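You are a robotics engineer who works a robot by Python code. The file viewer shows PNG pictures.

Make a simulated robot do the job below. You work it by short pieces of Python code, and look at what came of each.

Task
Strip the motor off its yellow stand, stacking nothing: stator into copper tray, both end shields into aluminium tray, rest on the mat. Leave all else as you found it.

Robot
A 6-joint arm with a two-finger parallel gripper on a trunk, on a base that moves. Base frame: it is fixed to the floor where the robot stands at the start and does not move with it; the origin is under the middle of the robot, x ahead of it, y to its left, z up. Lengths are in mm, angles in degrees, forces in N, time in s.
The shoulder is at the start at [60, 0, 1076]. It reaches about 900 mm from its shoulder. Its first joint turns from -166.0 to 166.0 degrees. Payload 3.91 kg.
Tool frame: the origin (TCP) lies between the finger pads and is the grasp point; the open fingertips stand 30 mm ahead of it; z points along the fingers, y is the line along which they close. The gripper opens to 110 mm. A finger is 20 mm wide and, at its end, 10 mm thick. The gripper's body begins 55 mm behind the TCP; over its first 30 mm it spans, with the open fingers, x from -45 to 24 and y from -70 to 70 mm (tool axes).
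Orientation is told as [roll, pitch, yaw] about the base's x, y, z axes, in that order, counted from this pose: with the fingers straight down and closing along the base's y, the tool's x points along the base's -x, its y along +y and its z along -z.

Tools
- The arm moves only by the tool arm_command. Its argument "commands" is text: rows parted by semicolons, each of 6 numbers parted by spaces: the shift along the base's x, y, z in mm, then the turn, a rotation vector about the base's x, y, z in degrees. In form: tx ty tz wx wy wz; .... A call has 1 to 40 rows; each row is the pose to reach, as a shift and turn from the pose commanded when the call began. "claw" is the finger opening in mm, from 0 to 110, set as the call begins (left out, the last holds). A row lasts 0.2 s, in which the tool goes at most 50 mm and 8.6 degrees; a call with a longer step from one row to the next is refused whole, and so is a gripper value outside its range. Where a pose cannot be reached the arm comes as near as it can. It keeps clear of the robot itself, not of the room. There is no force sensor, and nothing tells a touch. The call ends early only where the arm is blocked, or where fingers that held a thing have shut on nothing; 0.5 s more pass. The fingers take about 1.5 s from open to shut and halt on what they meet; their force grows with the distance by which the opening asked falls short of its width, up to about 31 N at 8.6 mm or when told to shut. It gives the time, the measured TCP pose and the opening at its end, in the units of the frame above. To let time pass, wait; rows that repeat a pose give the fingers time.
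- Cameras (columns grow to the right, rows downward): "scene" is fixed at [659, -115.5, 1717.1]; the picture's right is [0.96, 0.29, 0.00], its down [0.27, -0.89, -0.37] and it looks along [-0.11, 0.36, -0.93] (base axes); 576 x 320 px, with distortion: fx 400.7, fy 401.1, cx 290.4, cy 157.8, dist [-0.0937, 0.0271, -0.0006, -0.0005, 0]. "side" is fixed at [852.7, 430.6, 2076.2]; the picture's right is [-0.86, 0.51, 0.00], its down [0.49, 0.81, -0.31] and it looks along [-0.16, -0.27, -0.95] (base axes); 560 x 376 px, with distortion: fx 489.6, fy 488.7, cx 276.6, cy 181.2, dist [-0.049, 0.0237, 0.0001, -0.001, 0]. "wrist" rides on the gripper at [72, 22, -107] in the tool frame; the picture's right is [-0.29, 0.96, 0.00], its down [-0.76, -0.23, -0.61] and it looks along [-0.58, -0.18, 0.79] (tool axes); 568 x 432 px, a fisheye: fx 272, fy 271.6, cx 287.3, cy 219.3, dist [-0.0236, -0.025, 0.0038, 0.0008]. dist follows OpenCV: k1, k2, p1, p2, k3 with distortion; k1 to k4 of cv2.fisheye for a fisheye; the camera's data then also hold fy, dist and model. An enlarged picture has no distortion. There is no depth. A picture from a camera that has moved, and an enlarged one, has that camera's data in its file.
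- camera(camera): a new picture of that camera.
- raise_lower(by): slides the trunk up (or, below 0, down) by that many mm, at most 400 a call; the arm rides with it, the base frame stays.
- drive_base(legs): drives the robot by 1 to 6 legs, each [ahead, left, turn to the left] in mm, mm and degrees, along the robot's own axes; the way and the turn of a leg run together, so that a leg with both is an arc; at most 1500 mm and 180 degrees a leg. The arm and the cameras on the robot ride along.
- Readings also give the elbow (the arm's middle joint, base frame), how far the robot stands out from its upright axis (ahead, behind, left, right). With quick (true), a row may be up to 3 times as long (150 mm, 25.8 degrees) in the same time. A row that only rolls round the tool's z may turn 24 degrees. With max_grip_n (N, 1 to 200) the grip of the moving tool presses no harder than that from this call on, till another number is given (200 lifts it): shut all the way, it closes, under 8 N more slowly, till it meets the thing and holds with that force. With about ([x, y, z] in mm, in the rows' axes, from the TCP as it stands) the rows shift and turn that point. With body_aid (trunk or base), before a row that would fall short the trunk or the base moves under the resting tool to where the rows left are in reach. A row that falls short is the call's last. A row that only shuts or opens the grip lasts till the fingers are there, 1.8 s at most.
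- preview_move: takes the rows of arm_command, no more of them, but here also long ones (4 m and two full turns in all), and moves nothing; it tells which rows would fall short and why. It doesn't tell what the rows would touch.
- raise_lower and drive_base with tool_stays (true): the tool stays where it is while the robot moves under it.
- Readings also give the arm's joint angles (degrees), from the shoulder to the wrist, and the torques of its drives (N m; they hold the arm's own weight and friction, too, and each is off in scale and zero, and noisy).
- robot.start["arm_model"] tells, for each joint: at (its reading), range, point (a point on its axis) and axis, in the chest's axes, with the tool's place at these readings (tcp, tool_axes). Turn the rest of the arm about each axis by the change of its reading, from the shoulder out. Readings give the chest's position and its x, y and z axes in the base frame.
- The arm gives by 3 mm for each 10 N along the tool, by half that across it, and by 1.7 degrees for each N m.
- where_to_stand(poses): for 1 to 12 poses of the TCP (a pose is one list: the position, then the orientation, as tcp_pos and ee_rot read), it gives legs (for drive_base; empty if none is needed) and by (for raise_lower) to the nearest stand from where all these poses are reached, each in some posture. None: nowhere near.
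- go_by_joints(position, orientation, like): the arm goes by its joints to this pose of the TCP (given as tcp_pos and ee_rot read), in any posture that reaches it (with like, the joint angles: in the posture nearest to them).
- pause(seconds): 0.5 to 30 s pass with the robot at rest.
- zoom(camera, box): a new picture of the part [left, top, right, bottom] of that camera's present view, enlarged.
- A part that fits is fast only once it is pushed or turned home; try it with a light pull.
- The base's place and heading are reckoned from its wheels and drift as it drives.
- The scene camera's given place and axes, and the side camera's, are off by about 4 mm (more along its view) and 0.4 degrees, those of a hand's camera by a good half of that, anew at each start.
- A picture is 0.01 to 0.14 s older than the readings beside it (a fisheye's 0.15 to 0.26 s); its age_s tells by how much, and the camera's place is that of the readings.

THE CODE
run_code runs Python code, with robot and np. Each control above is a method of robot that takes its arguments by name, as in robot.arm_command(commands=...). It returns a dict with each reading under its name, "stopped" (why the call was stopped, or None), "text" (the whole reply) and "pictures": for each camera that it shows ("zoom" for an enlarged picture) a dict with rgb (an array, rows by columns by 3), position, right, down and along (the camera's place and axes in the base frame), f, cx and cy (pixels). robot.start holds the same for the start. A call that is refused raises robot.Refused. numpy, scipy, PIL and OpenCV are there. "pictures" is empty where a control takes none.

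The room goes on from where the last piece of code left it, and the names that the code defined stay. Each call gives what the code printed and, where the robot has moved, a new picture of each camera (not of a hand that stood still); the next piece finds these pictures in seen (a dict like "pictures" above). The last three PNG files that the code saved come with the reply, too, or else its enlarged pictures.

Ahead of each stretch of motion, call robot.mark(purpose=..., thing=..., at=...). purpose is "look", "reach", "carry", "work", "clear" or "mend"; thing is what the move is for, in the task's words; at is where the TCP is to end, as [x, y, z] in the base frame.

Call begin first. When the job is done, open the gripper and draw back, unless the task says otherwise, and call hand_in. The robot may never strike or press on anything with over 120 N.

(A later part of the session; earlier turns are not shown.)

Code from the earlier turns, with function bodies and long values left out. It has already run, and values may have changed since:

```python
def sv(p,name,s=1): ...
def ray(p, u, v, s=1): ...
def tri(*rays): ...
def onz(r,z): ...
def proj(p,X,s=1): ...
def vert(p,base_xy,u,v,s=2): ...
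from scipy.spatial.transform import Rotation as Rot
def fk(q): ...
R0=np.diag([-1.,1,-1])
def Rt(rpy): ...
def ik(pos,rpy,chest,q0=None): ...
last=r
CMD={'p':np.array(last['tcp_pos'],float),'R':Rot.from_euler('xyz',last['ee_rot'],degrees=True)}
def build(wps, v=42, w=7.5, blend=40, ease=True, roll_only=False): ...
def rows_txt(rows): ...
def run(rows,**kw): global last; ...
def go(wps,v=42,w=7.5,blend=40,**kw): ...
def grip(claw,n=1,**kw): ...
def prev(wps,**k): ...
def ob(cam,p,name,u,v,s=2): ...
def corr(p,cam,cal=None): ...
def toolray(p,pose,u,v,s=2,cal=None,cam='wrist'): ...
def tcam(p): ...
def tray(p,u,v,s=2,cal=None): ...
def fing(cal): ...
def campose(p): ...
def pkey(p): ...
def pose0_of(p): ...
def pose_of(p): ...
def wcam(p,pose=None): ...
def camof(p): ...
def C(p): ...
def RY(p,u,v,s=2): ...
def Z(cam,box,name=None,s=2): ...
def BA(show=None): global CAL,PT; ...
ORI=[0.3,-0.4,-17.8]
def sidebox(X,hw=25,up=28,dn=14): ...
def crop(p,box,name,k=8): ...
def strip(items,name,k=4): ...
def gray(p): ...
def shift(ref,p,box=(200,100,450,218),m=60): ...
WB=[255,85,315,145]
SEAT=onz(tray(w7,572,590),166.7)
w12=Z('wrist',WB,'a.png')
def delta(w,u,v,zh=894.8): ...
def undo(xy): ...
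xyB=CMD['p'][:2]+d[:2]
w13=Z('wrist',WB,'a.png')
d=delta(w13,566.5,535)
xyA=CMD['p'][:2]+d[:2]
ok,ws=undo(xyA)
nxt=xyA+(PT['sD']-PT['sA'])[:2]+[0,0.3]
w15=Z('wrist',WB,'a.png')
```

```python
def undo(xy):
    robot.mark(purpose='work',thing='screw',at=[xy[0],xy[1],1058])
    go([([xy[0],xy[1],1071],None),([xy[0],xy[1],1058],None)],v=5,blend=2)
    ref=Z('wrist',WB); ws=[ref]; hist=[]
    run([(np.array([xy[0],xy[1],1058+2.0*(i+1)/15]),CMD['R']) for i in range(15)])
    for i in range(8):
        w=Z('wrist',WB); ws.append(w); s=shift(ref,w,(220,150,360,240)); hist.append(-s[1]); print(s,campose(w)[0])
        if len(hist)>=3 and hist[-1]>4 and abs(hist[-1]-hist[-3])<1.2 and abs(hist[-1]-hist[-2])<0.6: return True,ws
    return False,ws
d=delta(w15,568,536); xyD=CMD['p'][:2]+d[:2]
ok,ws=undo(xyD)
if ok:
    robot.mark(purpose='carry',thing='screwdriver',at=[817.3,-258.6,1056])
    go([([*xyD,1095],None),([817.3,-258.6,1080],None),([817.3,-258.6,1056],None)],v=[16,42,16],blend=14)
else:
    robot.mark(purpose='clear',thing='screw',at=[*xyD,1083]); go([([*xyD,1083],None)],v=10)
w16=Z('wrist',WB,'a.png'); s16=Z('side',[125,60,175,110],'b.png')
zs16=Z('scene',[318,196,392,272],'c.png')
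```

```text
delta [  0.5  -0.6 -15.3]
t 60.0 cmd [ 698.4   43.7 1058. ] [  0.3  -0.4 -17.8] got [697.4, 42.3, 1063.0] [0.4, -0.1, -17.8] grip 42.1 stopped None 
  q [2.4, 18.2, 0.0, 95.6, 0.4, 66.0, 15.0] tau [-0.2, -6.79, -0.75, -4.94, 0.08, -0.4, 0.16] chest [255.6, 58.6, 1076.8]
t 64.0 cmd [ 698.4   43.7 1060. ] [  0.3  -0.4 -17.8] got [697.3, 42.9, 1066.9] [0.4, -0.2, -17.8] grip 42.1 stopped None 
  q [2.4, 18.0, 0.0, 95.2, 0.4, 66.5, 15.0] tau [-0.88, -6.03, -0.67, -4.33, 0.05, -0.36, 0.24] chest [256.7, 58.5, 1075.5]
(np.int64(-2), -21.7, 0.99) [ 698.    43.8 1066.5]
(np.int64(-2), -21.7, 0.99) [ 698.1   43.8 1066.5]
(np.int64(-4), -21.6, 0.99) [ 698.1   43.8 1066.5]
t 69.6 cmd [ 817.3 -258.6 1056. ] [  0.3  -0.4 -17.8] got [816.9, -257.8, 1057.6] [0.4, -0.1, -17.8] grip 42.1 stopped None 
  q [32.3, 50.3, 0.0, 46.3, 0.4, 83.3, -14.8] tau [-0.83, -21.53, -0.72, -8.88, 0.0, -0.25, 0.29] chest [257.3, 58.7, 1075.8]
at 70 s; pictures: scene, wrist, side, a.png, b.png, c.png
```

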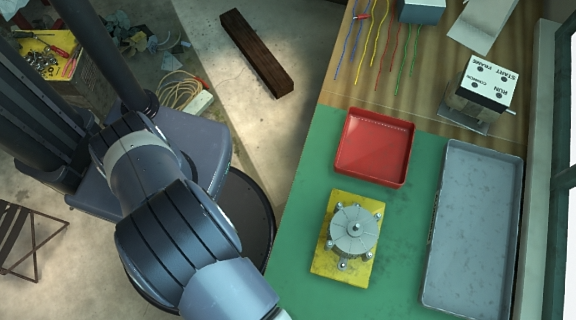

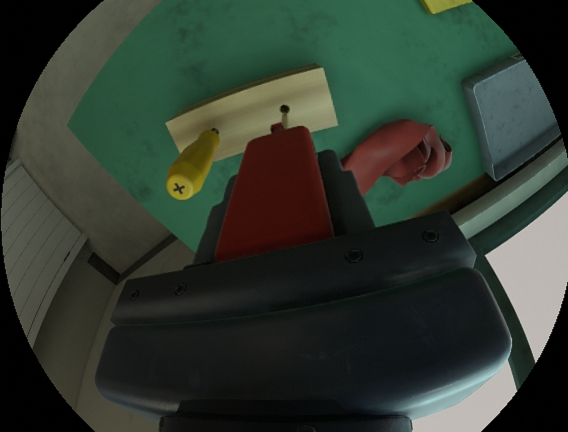

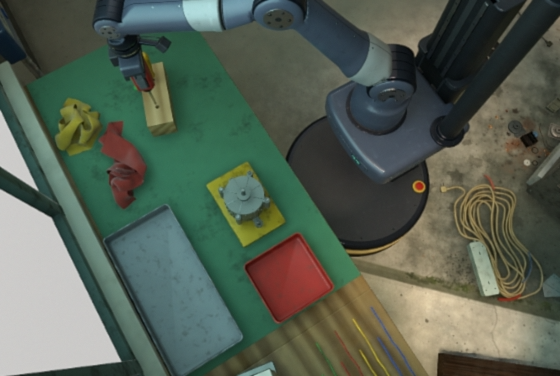

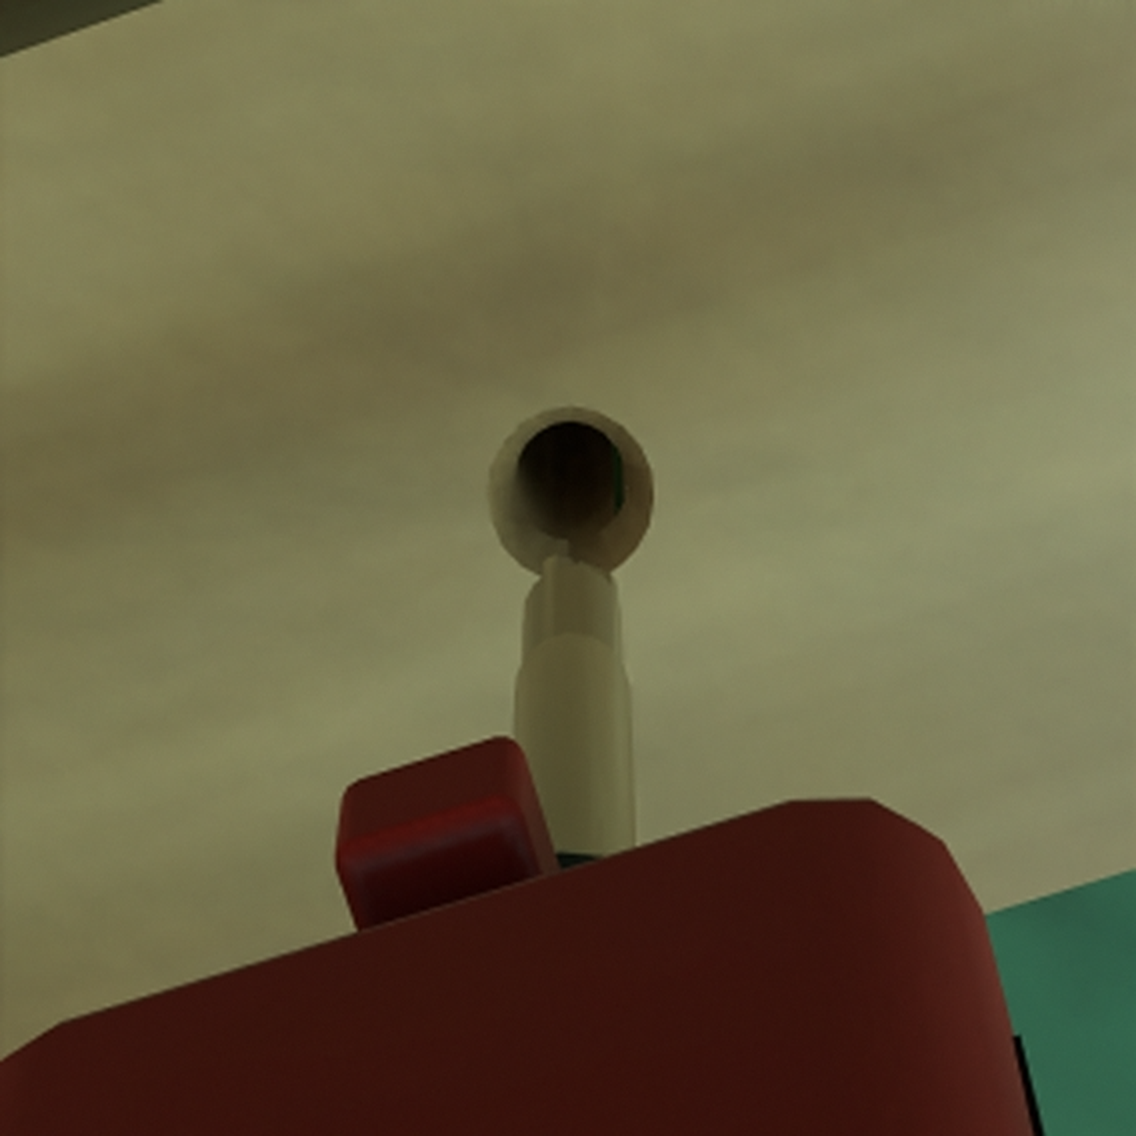

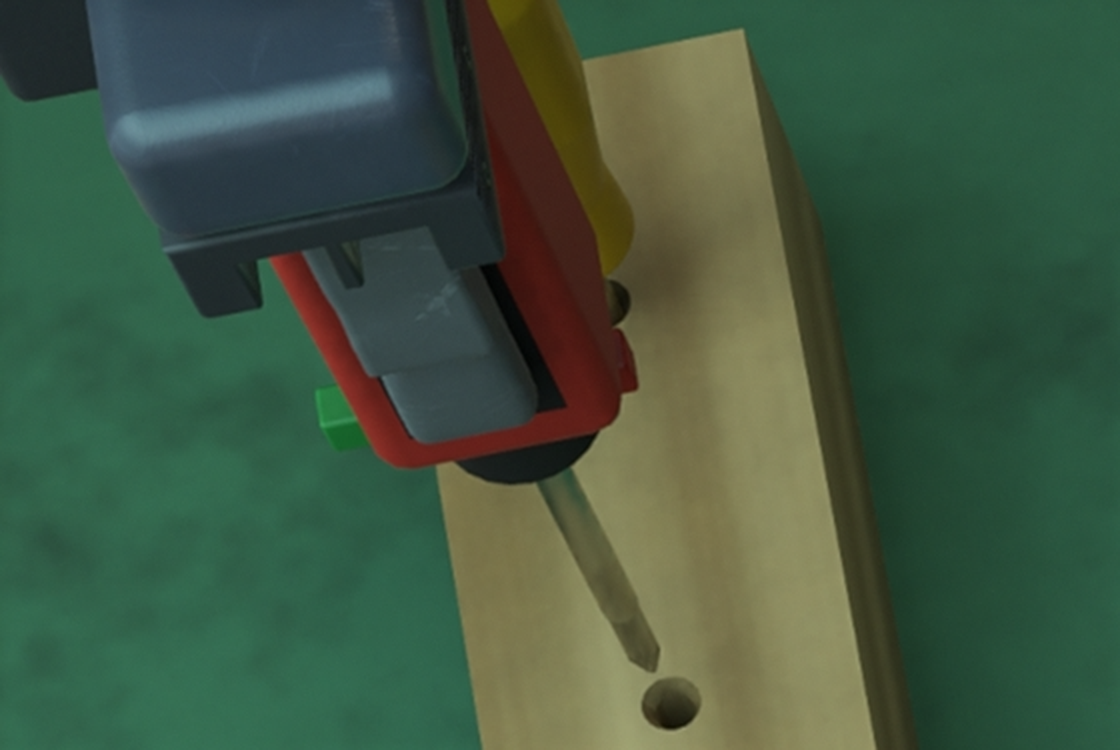

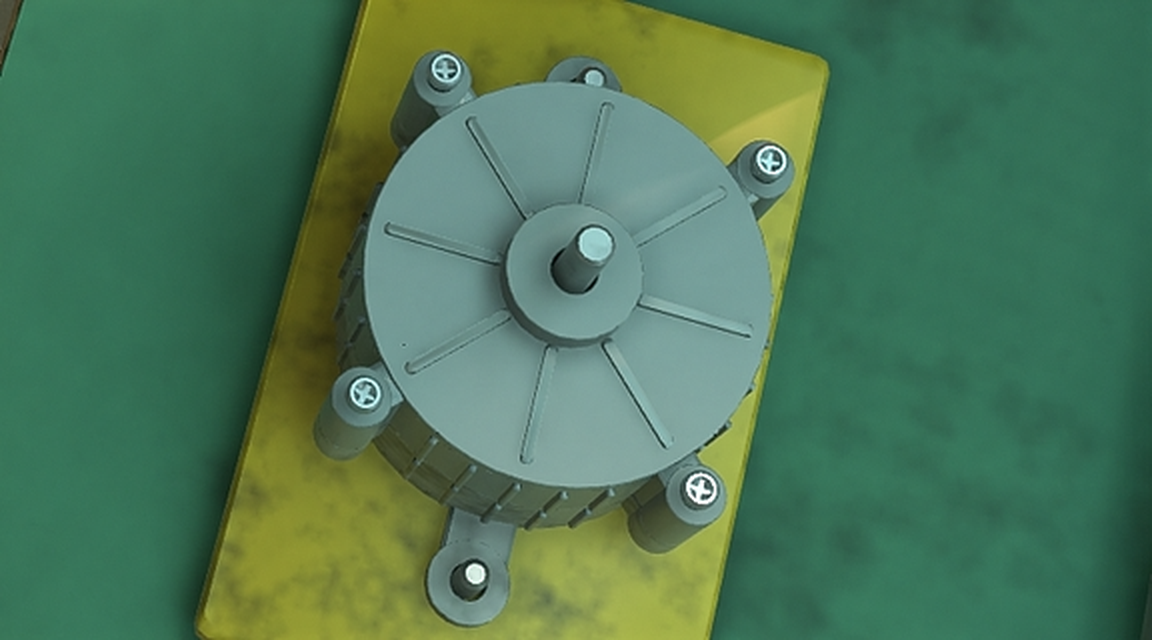

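```python
zd16=Z('side',[212,165,280,225],'a.png')
strip([(w,[440,380,720,720]) for w in (ws[0],ws[1],ws[2],ws[-1])],'b.png',2.6)
d=delta(w16,572,493,869.8)
```

```text
delta [ -0.4   0.4 -20.6]
at 70 s; pictures: a.png, b.png
```

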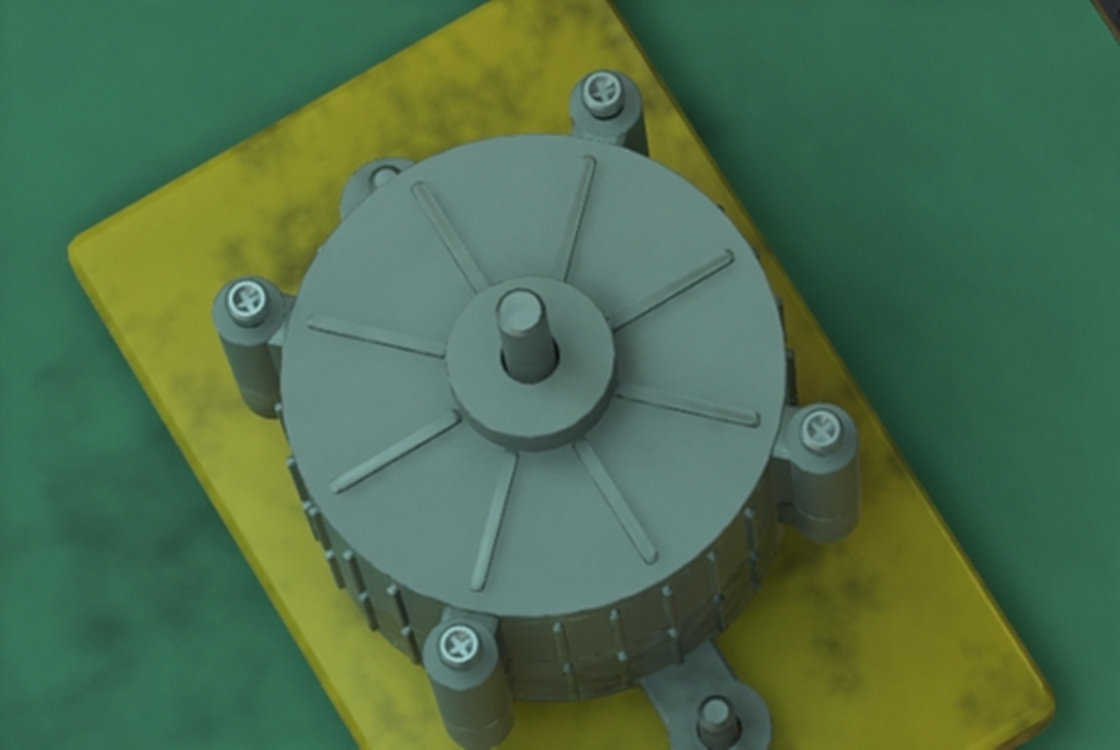

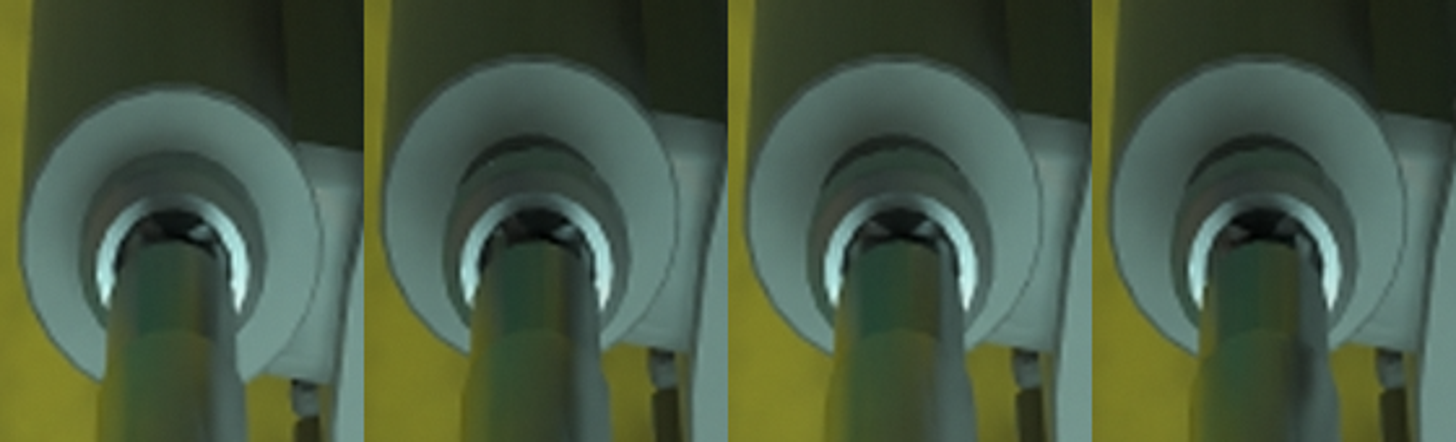

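```python
print(onz(RY(s16,653,672),1057.3-174),onz(RY(s16,671,703),869.8),pose_of(w16)[0])
SC={}
for k,a,b in [('A',(445,67),(821,428)),('B',(771,159),(459,644)),('C',(701,488),(246,298)),('D',(365,392),(601,89))]:
    SC[k],e=tri(RY(zs16,*a),RY(zd16,*b)); print(k,SC[k],SC[k]-PT['s'+k],np.round(e,1))
print('boss',tri(RY(zs16,574,270),RY(zd16,531,356)))
print('rib',tri(RY(zs16,390,229),RY(zd16,729,256)),tri(RY(zs16,748,330),RY(zd16,336,486)))
print('earD',tri(RY(zs16,361,397),RY(zd16,606,105)),'earC',tri(RY(zs16,695,494),RY(zd16,248,312)))
# parting line and lug bottom from the hover picture over screw B
c=C(w12); t,R=pose_of(w12); X=onz(RY(w12,574,521),894.8); dirc=(c['position']-X)[:2]; dirc/=np.linalg.norm(dirc)
print('ear r',np.linalg.norm(onz(RY(w12,465,500),890)-onz(RY(w12,684,500),890))/2,'head r',np.linalg.norm(onz(RY(w12,506,510),893)-onz(RY(w12,643,510),893))/2)
for v_ in (384,262,207): print(vert(c,X[:2]+8*dirc,572,v_))
```

```text
[ 817.2 -258.   883.3] [ 816.7 -258.5  869.8] [ 817.2 -258.3 1057.2]
A [696.  128.5 899.6] [-0.4  0.2  4.5] [0. 0.]
B [779.9 130.3 899.4] [-0.6  0.5  4.7] [0.2 0.2]
C [781.7  46.  899.1] [-0.1  0.3  4.4] [0.2 0.2]
D [698.3  43.7 899.2] [ 0.6 -0.5  4.4] [0.1 0.1]
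boss (array([739.1,  87.1, 903.8]), [0.27862247099107457, 0.27862247099114906])
rib (array([693.4,  86. , 893.4]), [0.512092239597043, 0.5120922395970374]) (array([784.8,  88. , 893.9]), [0.16141346560996106, 0.16141346560990347])
earD (array([698. ,  44.1, 889.9]), [0.19803600200592128, 0.1980360020062433]) earC (array([782.1,  45.9, 890.1]), [0.03678957549378556, 0.03678957549374426])
ear r 7.240519956803023 head r 4.489621475290199
[773.3 135.2 893.3]
[773.3 135.3 858. ]
[773.4 135.3 839.6]
at 70 s; pictures: none, as the robot has not moved
```

```python
robot.mark(purpose='carry',thing='screwdriver',at=[817.2,-258.8,976.5])
go([([816.9,-258.6,1035],ORI),([817.3,-258.8,976.5],[0.15,-0.2,-17.8])],v=[9,16],blend=4)
s17=Z('side',[120,50,185,125],'a.png')
HT=np.array([-6.7,0,26.7])
def tcp_for(H,rpy,off): return np.array(H,float)-Rt(rpy)@off
ch=np.array(last['chest position'])
YAW={'C':-72,'A':-72,'B':-108,'D':-108}
PLC={'C':[850,-140],'B':[797,-140],'D':[743,-160],'A':[690,-160]}
for k in 'CBDA':
    o=[0,40,YAW[k]]; p=tcp_for([*SC[k][:2],897],o,HT); o2=[0,-38,-90]; p2=tcp_for([*PLC[k],817],o2,HT)
    print(k,p,ik(p,o,ch,[0,40,0,90,0,50,80]),p2,ik(p2,o2,ch,[0,40,0,90,0,50,80]))
```

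```text
t 71.3 cmd [ 817.3 -258.8  976.5] [  0.2  -0.2 -17.8] got [816.0, -260.5, 978.8] [0.4, 0.0, -17.8] grip 42.1 stopped None 
  q [32.4, 54.5, 0.0, 52.6, 0.4, 72.8, -15.0] tau [-0.64, -20.6, -0.63, -8.4, 0.03, -0.26, 0.2] chest [257.3, 58.7, 1075.9]
C [785.5  34.6 921.8] (array([16.3, 55.4, 72.3, 32.6, 79.6, 41.8]), 0.0) [ 850.  -118.3  833.9] (array([  5.4,  65.5,  69.5, -49.9,  53.3, 118.6]), 0.0)
B [776.2 118.8 921.8] (array([ 8.7, 44.4, 96.2, 57.3, 48.9, 56.3]), 0.0) [ 797.  -118.3  833.9] (array([  5.9,  60.6,  82. , -55.1,  48.3, 126.1]), 0.0)
D [694.6  32.3 921.8] (array([ 24.1,  39.6, 107. ,  53.1,  53. ,  43.3]), 0.0) [ 743.  -138.3  833.9] (array([  9.3,  56.8,  93. , -62.9,  43.1, 133.2]), 0.0)
A [699.8 117.  921.8] (array([ 8.9, 44.8, 95.1, 38.7, 66.4, 38.8]), 0.0) [ 690.  -138.3  833.9] (array([ 10.6,  53.6, 103.3, -71.4,  39.8, 142.9]), 0.0)
at 71 s; pictures: scene, wrist, side, a.png
```

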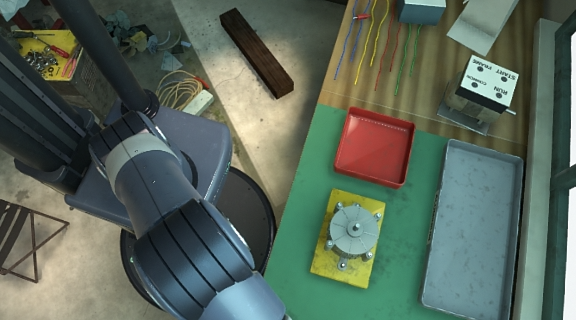

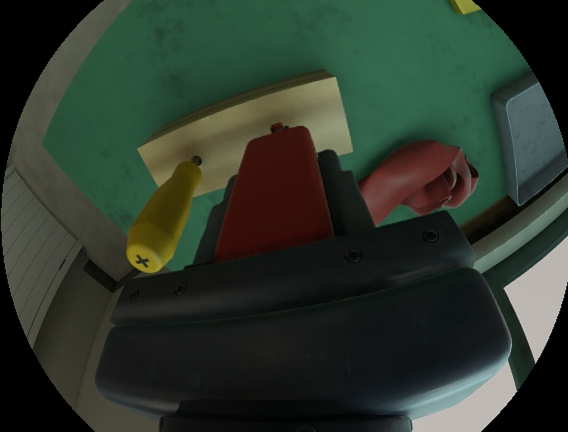

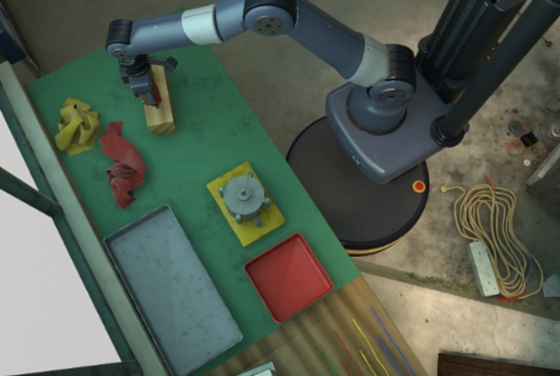

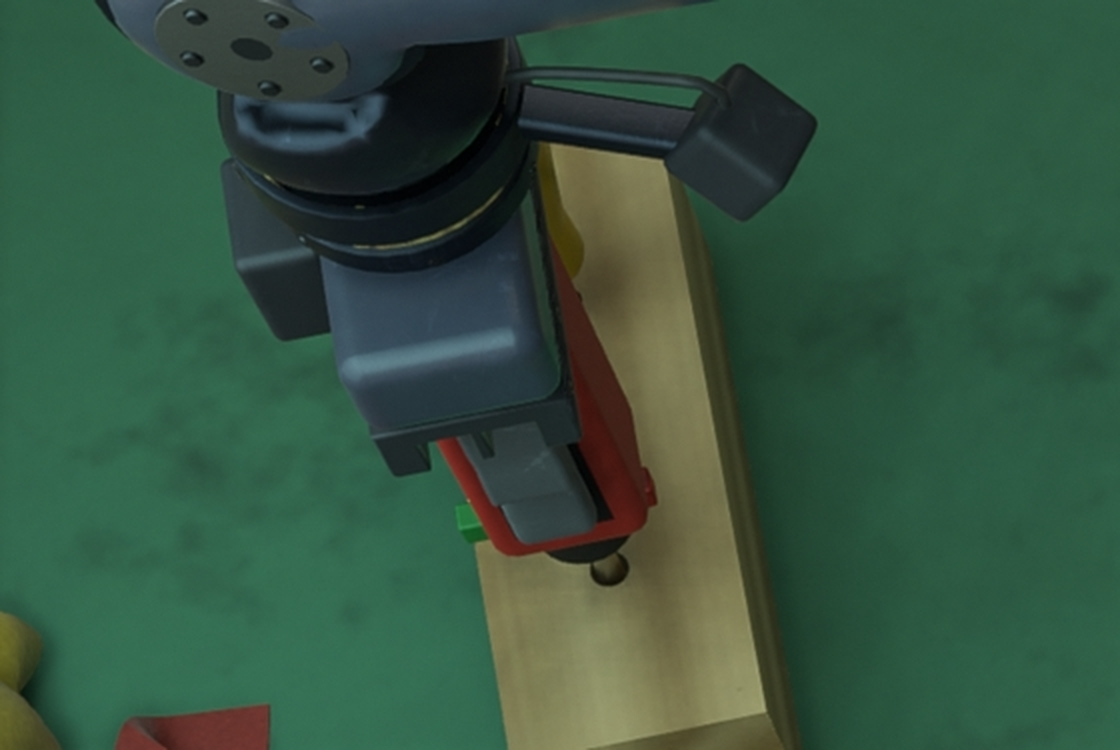

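```python
robot.mark(purpose='clear',thing='screwdriver',at=[817,-259,1072])
grip(64)
go([([817,-259,1072],None)],v=36)
oC=[0,40,YAW['C']]; pC=tcp_for([*SC['C'][:2],897],oC,HT)
robot.mark(purpose='reach',thing='screw',at=list(pC+[0,0,12]))
go([([808,-170,1076],[0,10,-32]),(pC+[0,0,45],oC),(pC+[0,0,12],oC)],v=[42,42,20],blend=25,claw=22)
w18=Z('wrist',[240,120,340,220],'a.png'); s18=Z('side',sidebox(PT['sC']),'b.png'); w18b=Z('wrist',[190,20,400,230],'c.png')
```

```text
t 72.2 cmd [ 817.3 -258.8  976.5] [  0.2  -0.2 -17.8] got [815.8, -260.7, 978.3] [0.3, 0.0, -17.6] grip 63.9 stopped None 
  q [32.3, 54.6, 0.0, 52.7, 0.3, 72.7, -14.9] tau [-0.69, -19.65, -0.78, -7.8, 0.06, -0.19, 0.2] chest [257.2, 58.7, 1075.9]
t 73.5 cmd [ 817. -259. 1072.] [  0.2  -0.2 -17.8] got [815.3, -260.8, 1074.0] [0.3, 0.0, -17.6] grip 63.9 stopped None 
  q [32.4, 49.7, 0.0, 44.6, 0.3, 85.7, -14.9] tau [-0.57, -18.87, -0.7, -8.17, 0.07, -0.15, 0.21] chest [257.1, 58.7, 1075.8]
t 76.4 cmd [785.5  34.6 933.8] [  0.  40. -72.] got [784.6, 35.4, 936.2] [-0.1, 40.3, -72.2] grip 22.4 stopped None 
  q [16.2, 53.9, 0.0, 72.3, 32.7, 81.0, 42.5] tau [-0.53, -18.48, -0.7, -5.88, 0.5, 0.38, 0.22] chest [257.2, 59.2, 1075.9]
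at 76 s; pictures: scene, wrist, side, a.png, b.png, c.png
```

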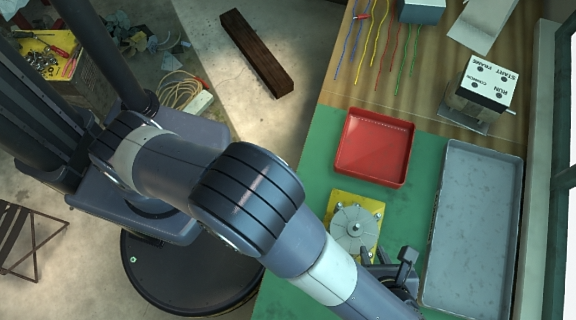

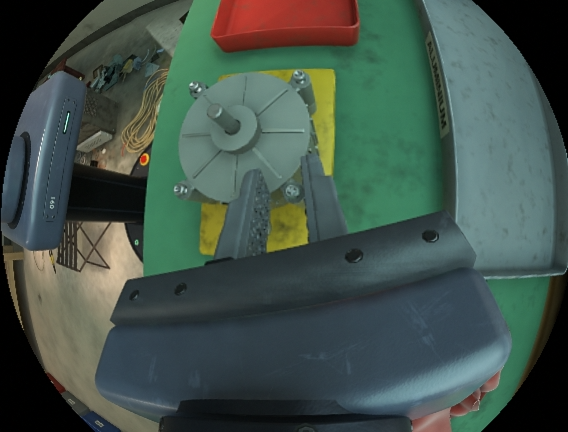

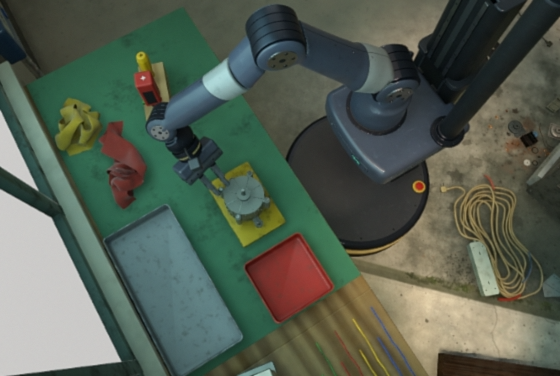

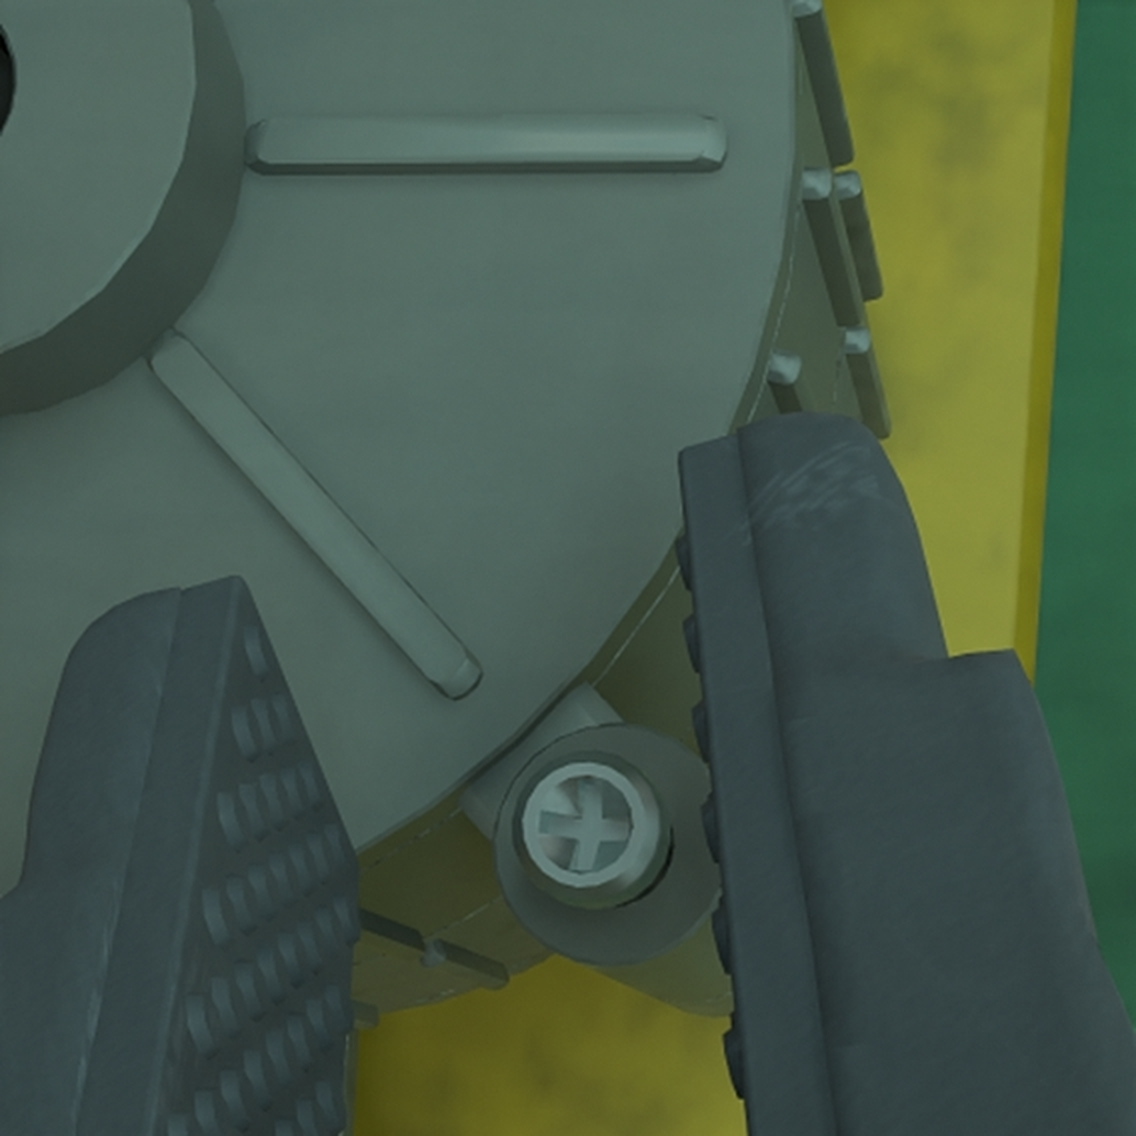

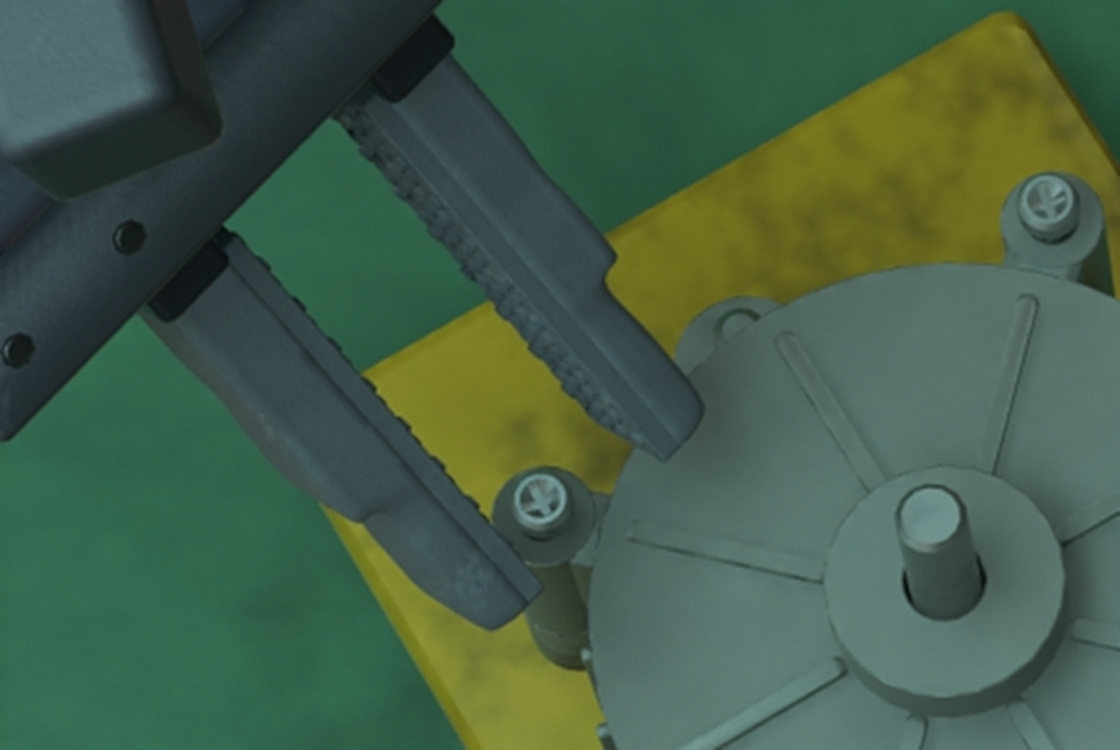

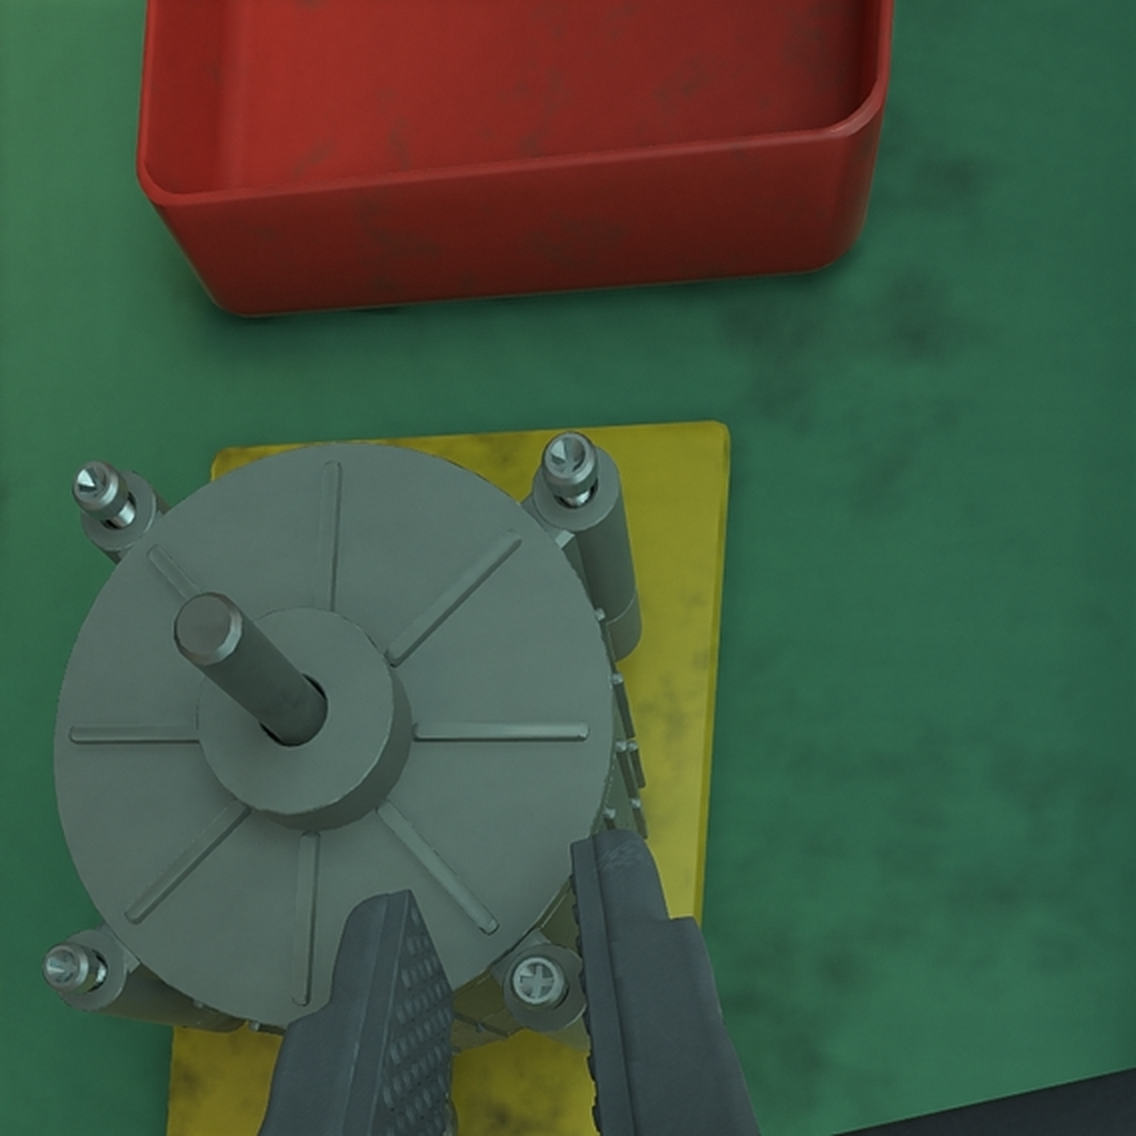

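```python
for k,a,b in [('A',(445,67),(821,428)),('B',(771,159),(459,644)),('C',(701,488),(246,298)),('D',(365,392),(601,89))]:
    ob('scene',zs16,'u'+k,*a); ob('side',zd16,'u'+k,*b)
ob('wrist',w18,'uC',584,824)
for k,q in {'uA':(93,482),'uB':(567,455),'uD':(64,967),'shaft':(204,625)}.items(): ob('wrist',w18b,k,*q)
BA(['uA','uB','uC','uD','sA','sB','sC','sD','shaft','matc','matc2','blk1b','blk2b'])
t,R=pose_of(w18); print(t,Rot.from_matrix(R@R0).as_euler('xyz',degrees=True),CMD['p'])
print('head pt now',t+R@HT,'d',PT['uC']-[0,0,2.3]-(t+R@HT))
print('rib end',tri(RY(w18,455,672),RY(zs16,666,443),RY(zd16,313,322)))
print('finger by side',tri(RY(w18,236,575),RY(s18,664,460))[0],t+R@[9.8,-11.5,29.8])
cen=np.mean([PT['s'+k] for k in 'ABCD'],0); print(cen)
for z_ in (890,892,894): print(z_,[round(float(np.linalg.norm((onz(RY(w18b,*q),z_)-cen)[:2])),1) for q in [(612,722),(345,443),(54,758),(500,960)]])
```

```text
cal [[0.49, 1.22, -2.61, -0.01, 0.33, 0.12], [2.48, 1.9, 5.45, 0.02, -0.03, -0.64], [0.6, 3.25, 4.04, 0.22, 0.13, -0.36]]
dp [[-0.12, -0.27, -0.44, 0.06, 0.03, 0.02], [0.07, 0.11, 0.1, -0.05, -0.01, 0.01], [0.36, 0.11, 0.02, 0.0, -0.05, 0.02], [-0.46, -0.94, -0.11, -0.05, -0.0, -0.03], [0.31, 0.34, 0.31, 0.03, -0.02, -0.03], [-0.36, 0.24, -0.09, 0.01, 0.03, 0.02], [-0.01, 0.5, 0.28, 0.04, 0.01, -0.02], [0.15, -0.36, -0.04, -0.01, 0.01, 0.01]]
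bad []
uA [695.8 128.9 900.1]
uB [779.5 130.7 900.3]
uC [781.4  46.7 900.3]
uD [698.1  44.2 899.7]
sA [696.2 128.6 895.8]
sB [780.2 130.1 895.2]
sC [781.6  46.2 895.2]
sD [697.5  44.6 895.5]
shaft [738.9  87.4 935.3]
matc [576.3 401.5 801.5]
matc2 [ 591.9 -573.3  797.7]
blk1b [ 741.5 -378.   802. ]
blk2b [ 798.7 -198.3  802.3]
[784.7  35.  934.9] [ -0.1  40.2 -72.2] [785.5  34.6 933.8]
head pt now [781.   46.5 910.2] d [  0.4   0.2 -12.2]
rib end (array([771.7,  55.9, 894.1]), [0.3324181146958145, 0.33854335834169136, 0.11801498499953215])
finger by side [765.   56.6 918.7] [765.5  56.9 918.5]
[738.9  87.4 895.4]
890 [50.1, 53.4, 53.2, 49.9]
892 [50.3, 52.1, 51.8, 50.4]
894 [50.5, 50.8, 50.4, 50.9]
at 76 s; pictures: none, as the robot has not moved
```

```python
gC=CMD['p']+[0.4,0.2,-12.2]
robot.mark(purpose='reach',thing='screw',at=list(gC))
go([(gC,None)],v=7)
r=grip(0)
w19=Z('wrist',[240,120,340,220],'a.png',1.5)
if 4<r['grip_width']<11.5:
    robot.mark(purpose='work',thing='screw',at=list(gC+[0,0,50]))
    go([(gC+[0,0,50],None)],v=14)
w20=Z('wrist',[240,120,340,220],'b.png',1.5); s20=Z('side',sidebox(PT['sC']),'c.png')
```

```text
t 77.2 cmd [785.9  34.8 921.6] [  0.  40. -72.] got [785.2, 34.4, 921.9] [-0.1, 40.3, -72.2] grip 22.4 stopped None 
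  q [16.2, 55.2, 0.0, 72.2, 32.8, 79.8, 41.9] tau [-1.16, -18.04, -0.65, -5.66, 0.64, 0.3, 0.21] chest [257.2, 59.2, 1075.9]
t 77.7 cmd [785.9  34.8 921.6] [  0.  40. -72.] got [785.2, 34.3, 922.1] [-0.2, 40.3, -72.3] grip 7.9 stopped None 
  q [16.2, 55.2, 0.0, 72.2, 32.8, 79.9, 41.9] tau [-0.75, -18.15, -0.75, -5.87, 0.57, 0.37, 0.23] chest [257.3, 59.2, 1075.9]
t 79.5 cmd [785.9  34.8 971.6] [  0.  40. -72.] got [784.1, 34.4, 973.0] [-0.2, 40.3, -72.3] grip 7.9 stopped None 
  q [16.2, 50.2, 0.0, 71.6, 32.4, 84.7, 44.9] tau [-0.89, -17.26, -0.75, -6.2, 0.62, 0.31, 0.21] chest [257.2, 59.2, 1075.9]
at 80 s; pictures: scene, wrist, side, a.png, b.png, c.png
```

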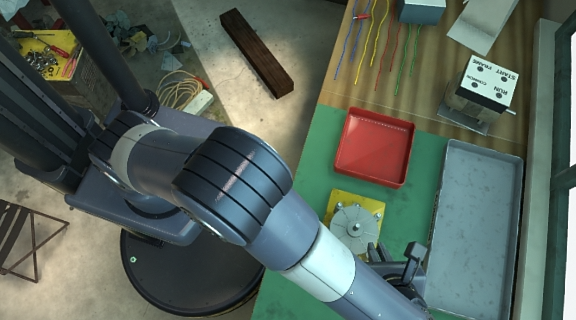

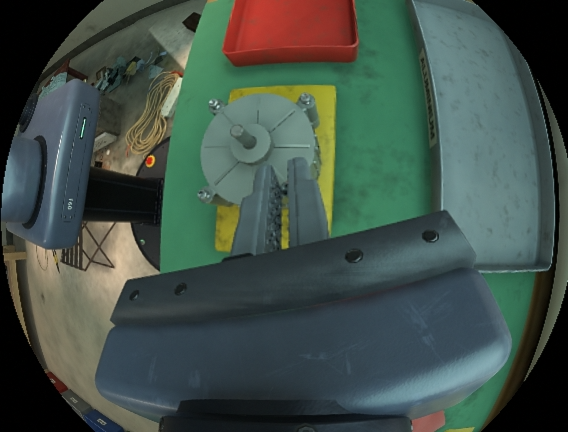

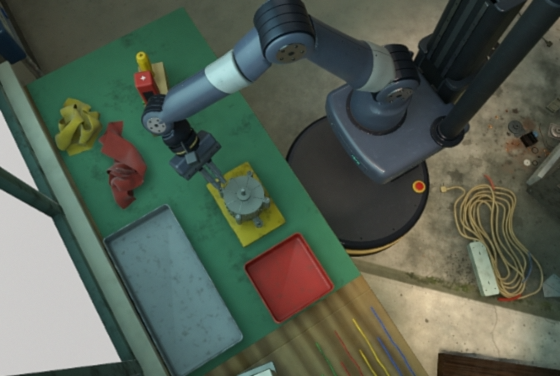

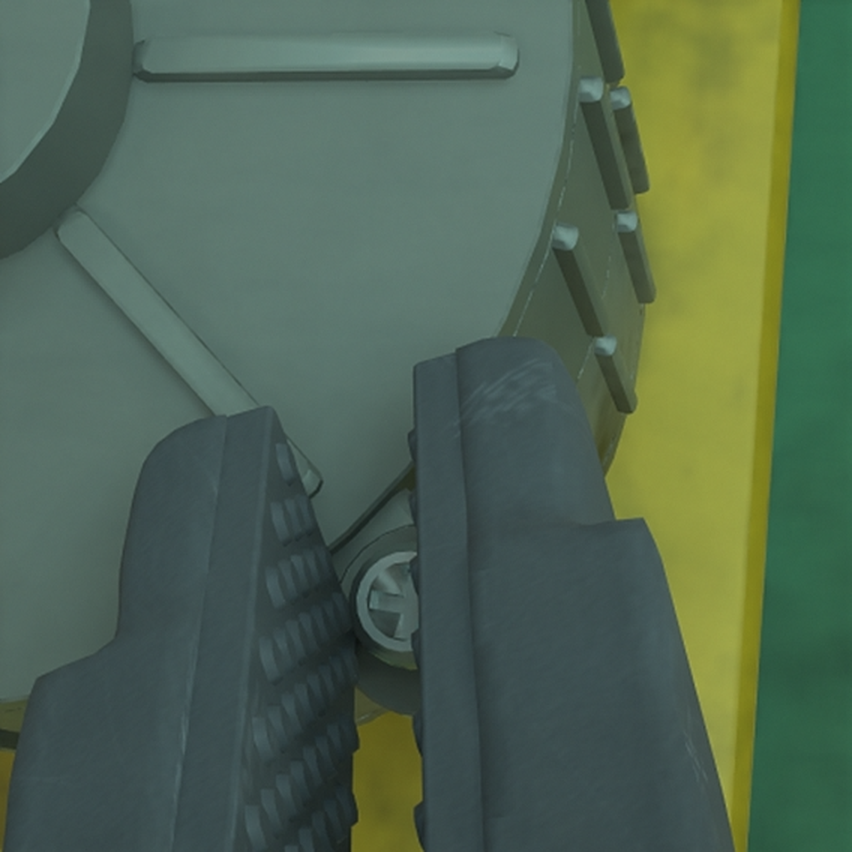

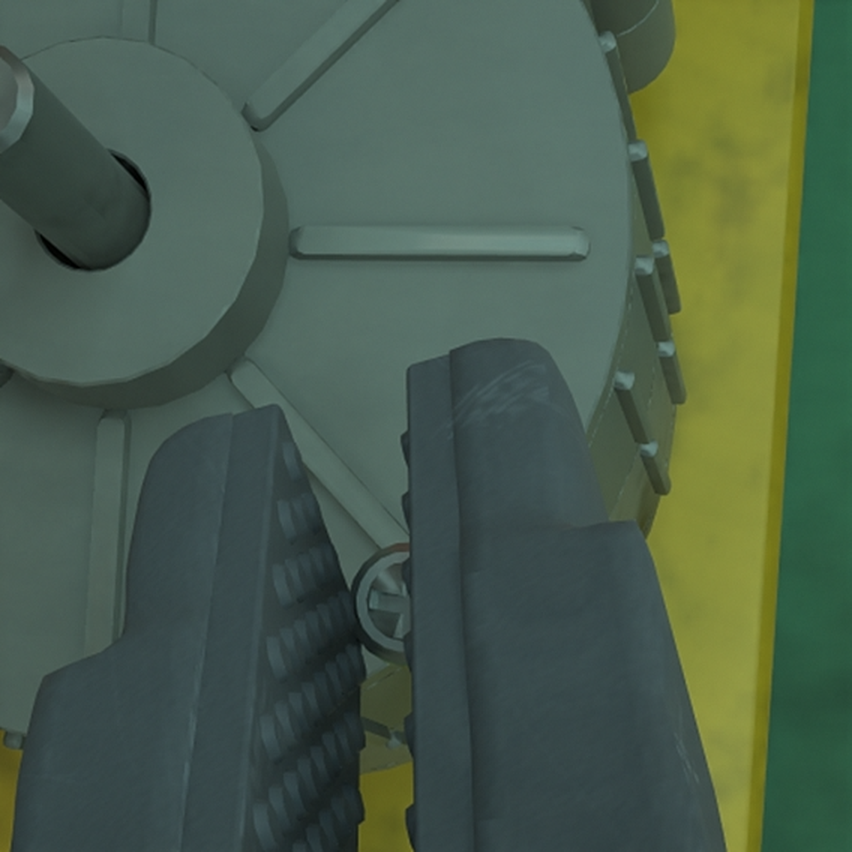

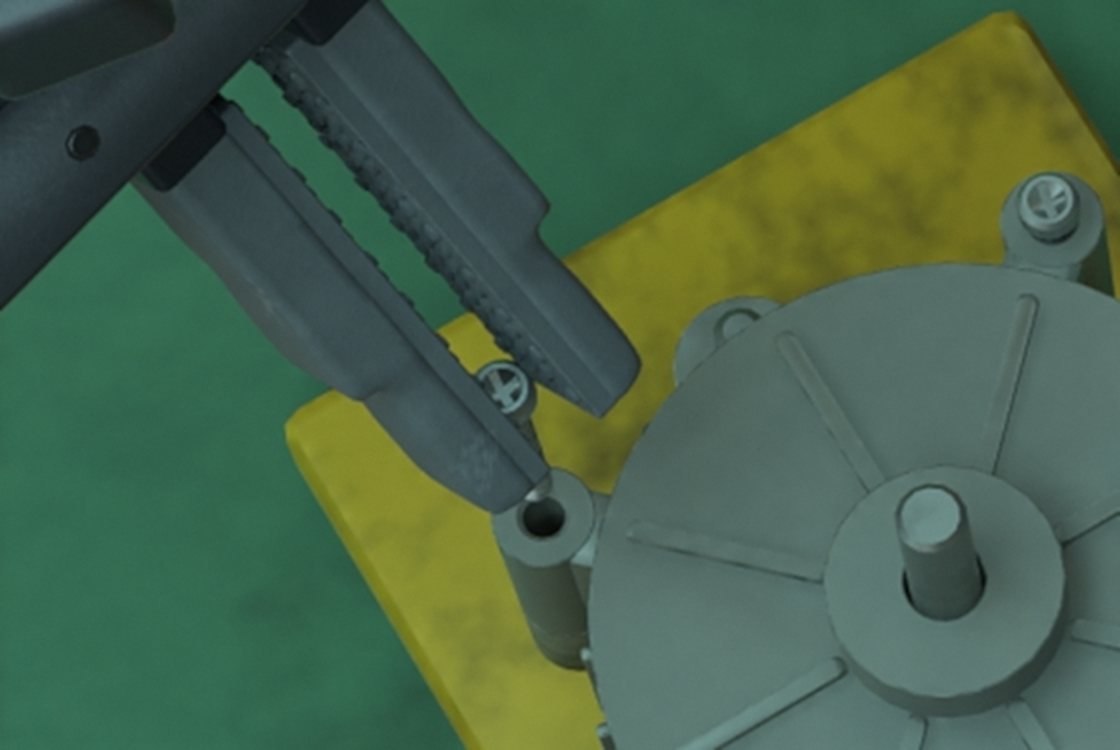

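```python
oP=[0,-36,-90]
def place_pose(k,z=815.3): return tcp_for([*PLC[k],z],oP,HT)
p=place_pose('C')
robot.mark(purpose='carry',thing='screw',at=list(p))
go([(p+[0,0,25],oP),(p,oP)],v=[42,10],w=8.2,blend=14)
w21=Z('wrist',[220,130,360,270],'a.png',1.5); s21=Z('side',sidebox([*PLC['C'],805],35,30,20),'b.png')
```

```text
t 82.5 cmd [ 850.  -118.9  833. ] [ -0. -36. -90.] got [849.5, -119.6, 833.1] [-0.1, -35.7, -90.0] grip 7.9 stopped None 
  q [6.0, 64.9, 0.0, 69.6, -47.3, 52.2, 116.0] tau [-0.73, -19.23, -0.62, -5.89, -0.36, 0.19, 0.23] chest [258.2, 58.6, 1075.7]
at 83 s; pictures: scene, wrist, side, a.png, b.png
```

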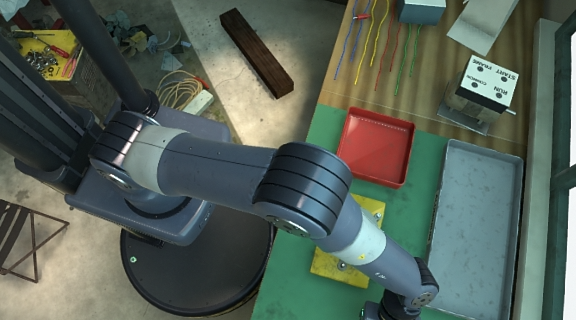

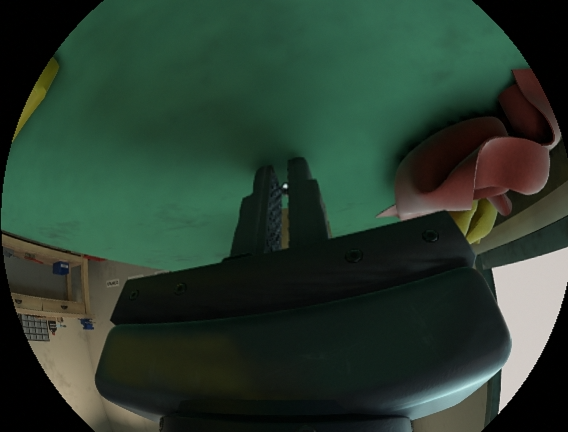

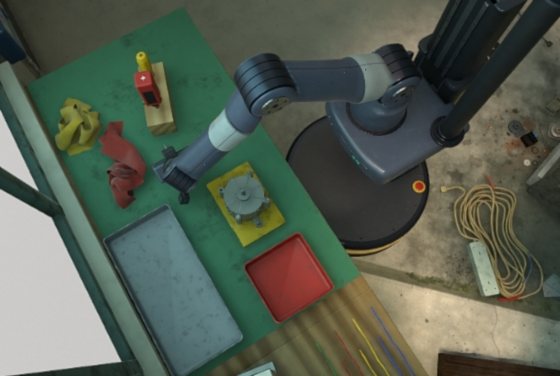

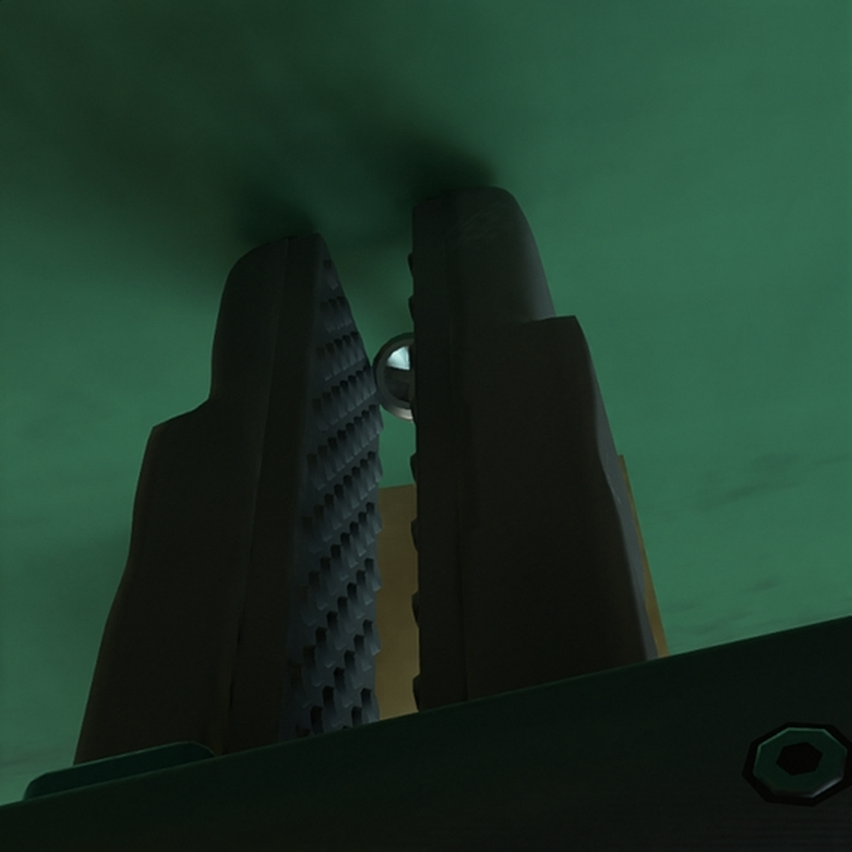

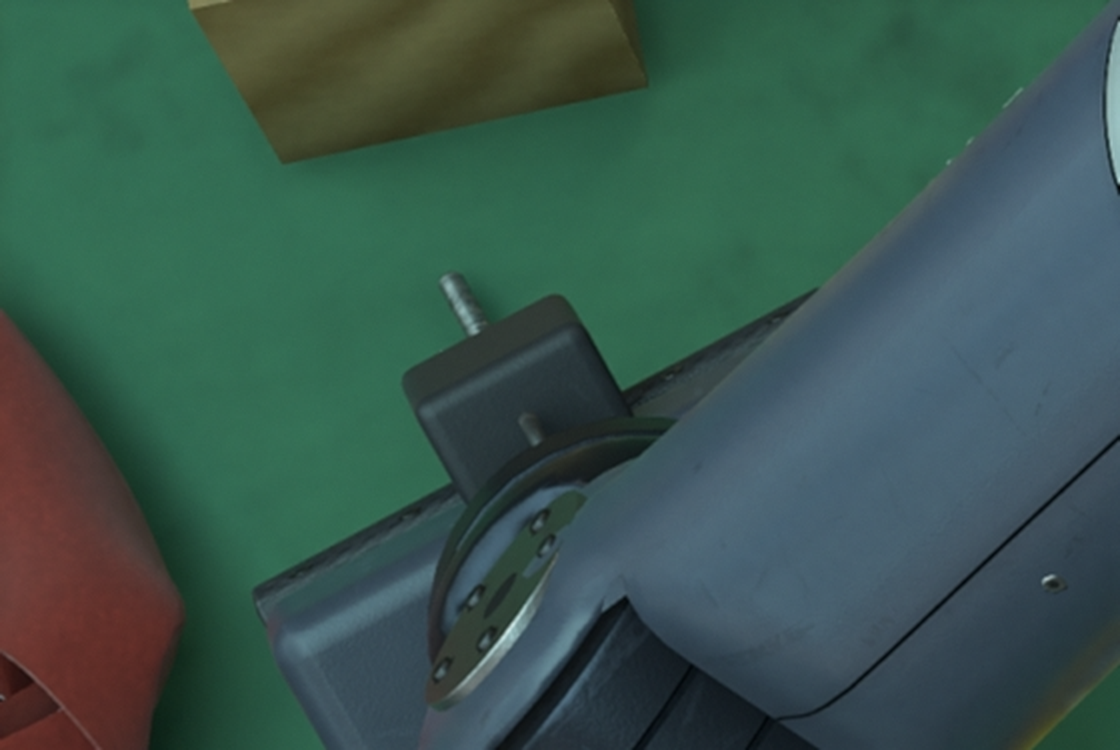

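```python
robot.mark(purpose='clear',thing='screw',at=list(CMD['p']))
grip(14)
w22=Z('wrist',[240,130,330,220],'a.png',1.5); s22=Z('side',sidebox([*PLC['C'],805],35,30,20),'b.png')
```

```text
t 83.1 cmd [ 850.  -118.9  833. ] [ -0. -36. -90.] got [849.6, -119.8, 833.3] [-0.1, -35.7, -89.9] grip 13.8 stopped None 
  q [6.0, 65.0, 0.0, 69.5, -47.2, 52.3, 115.9] tau [-0.88, -19.62, -0.48, -5.55, -0.44, 0.12, 0.24] chest [258.2, 58.6, 1075.7]
at 83 s; pictures: scene, wrist, side, a.png, b.png
```

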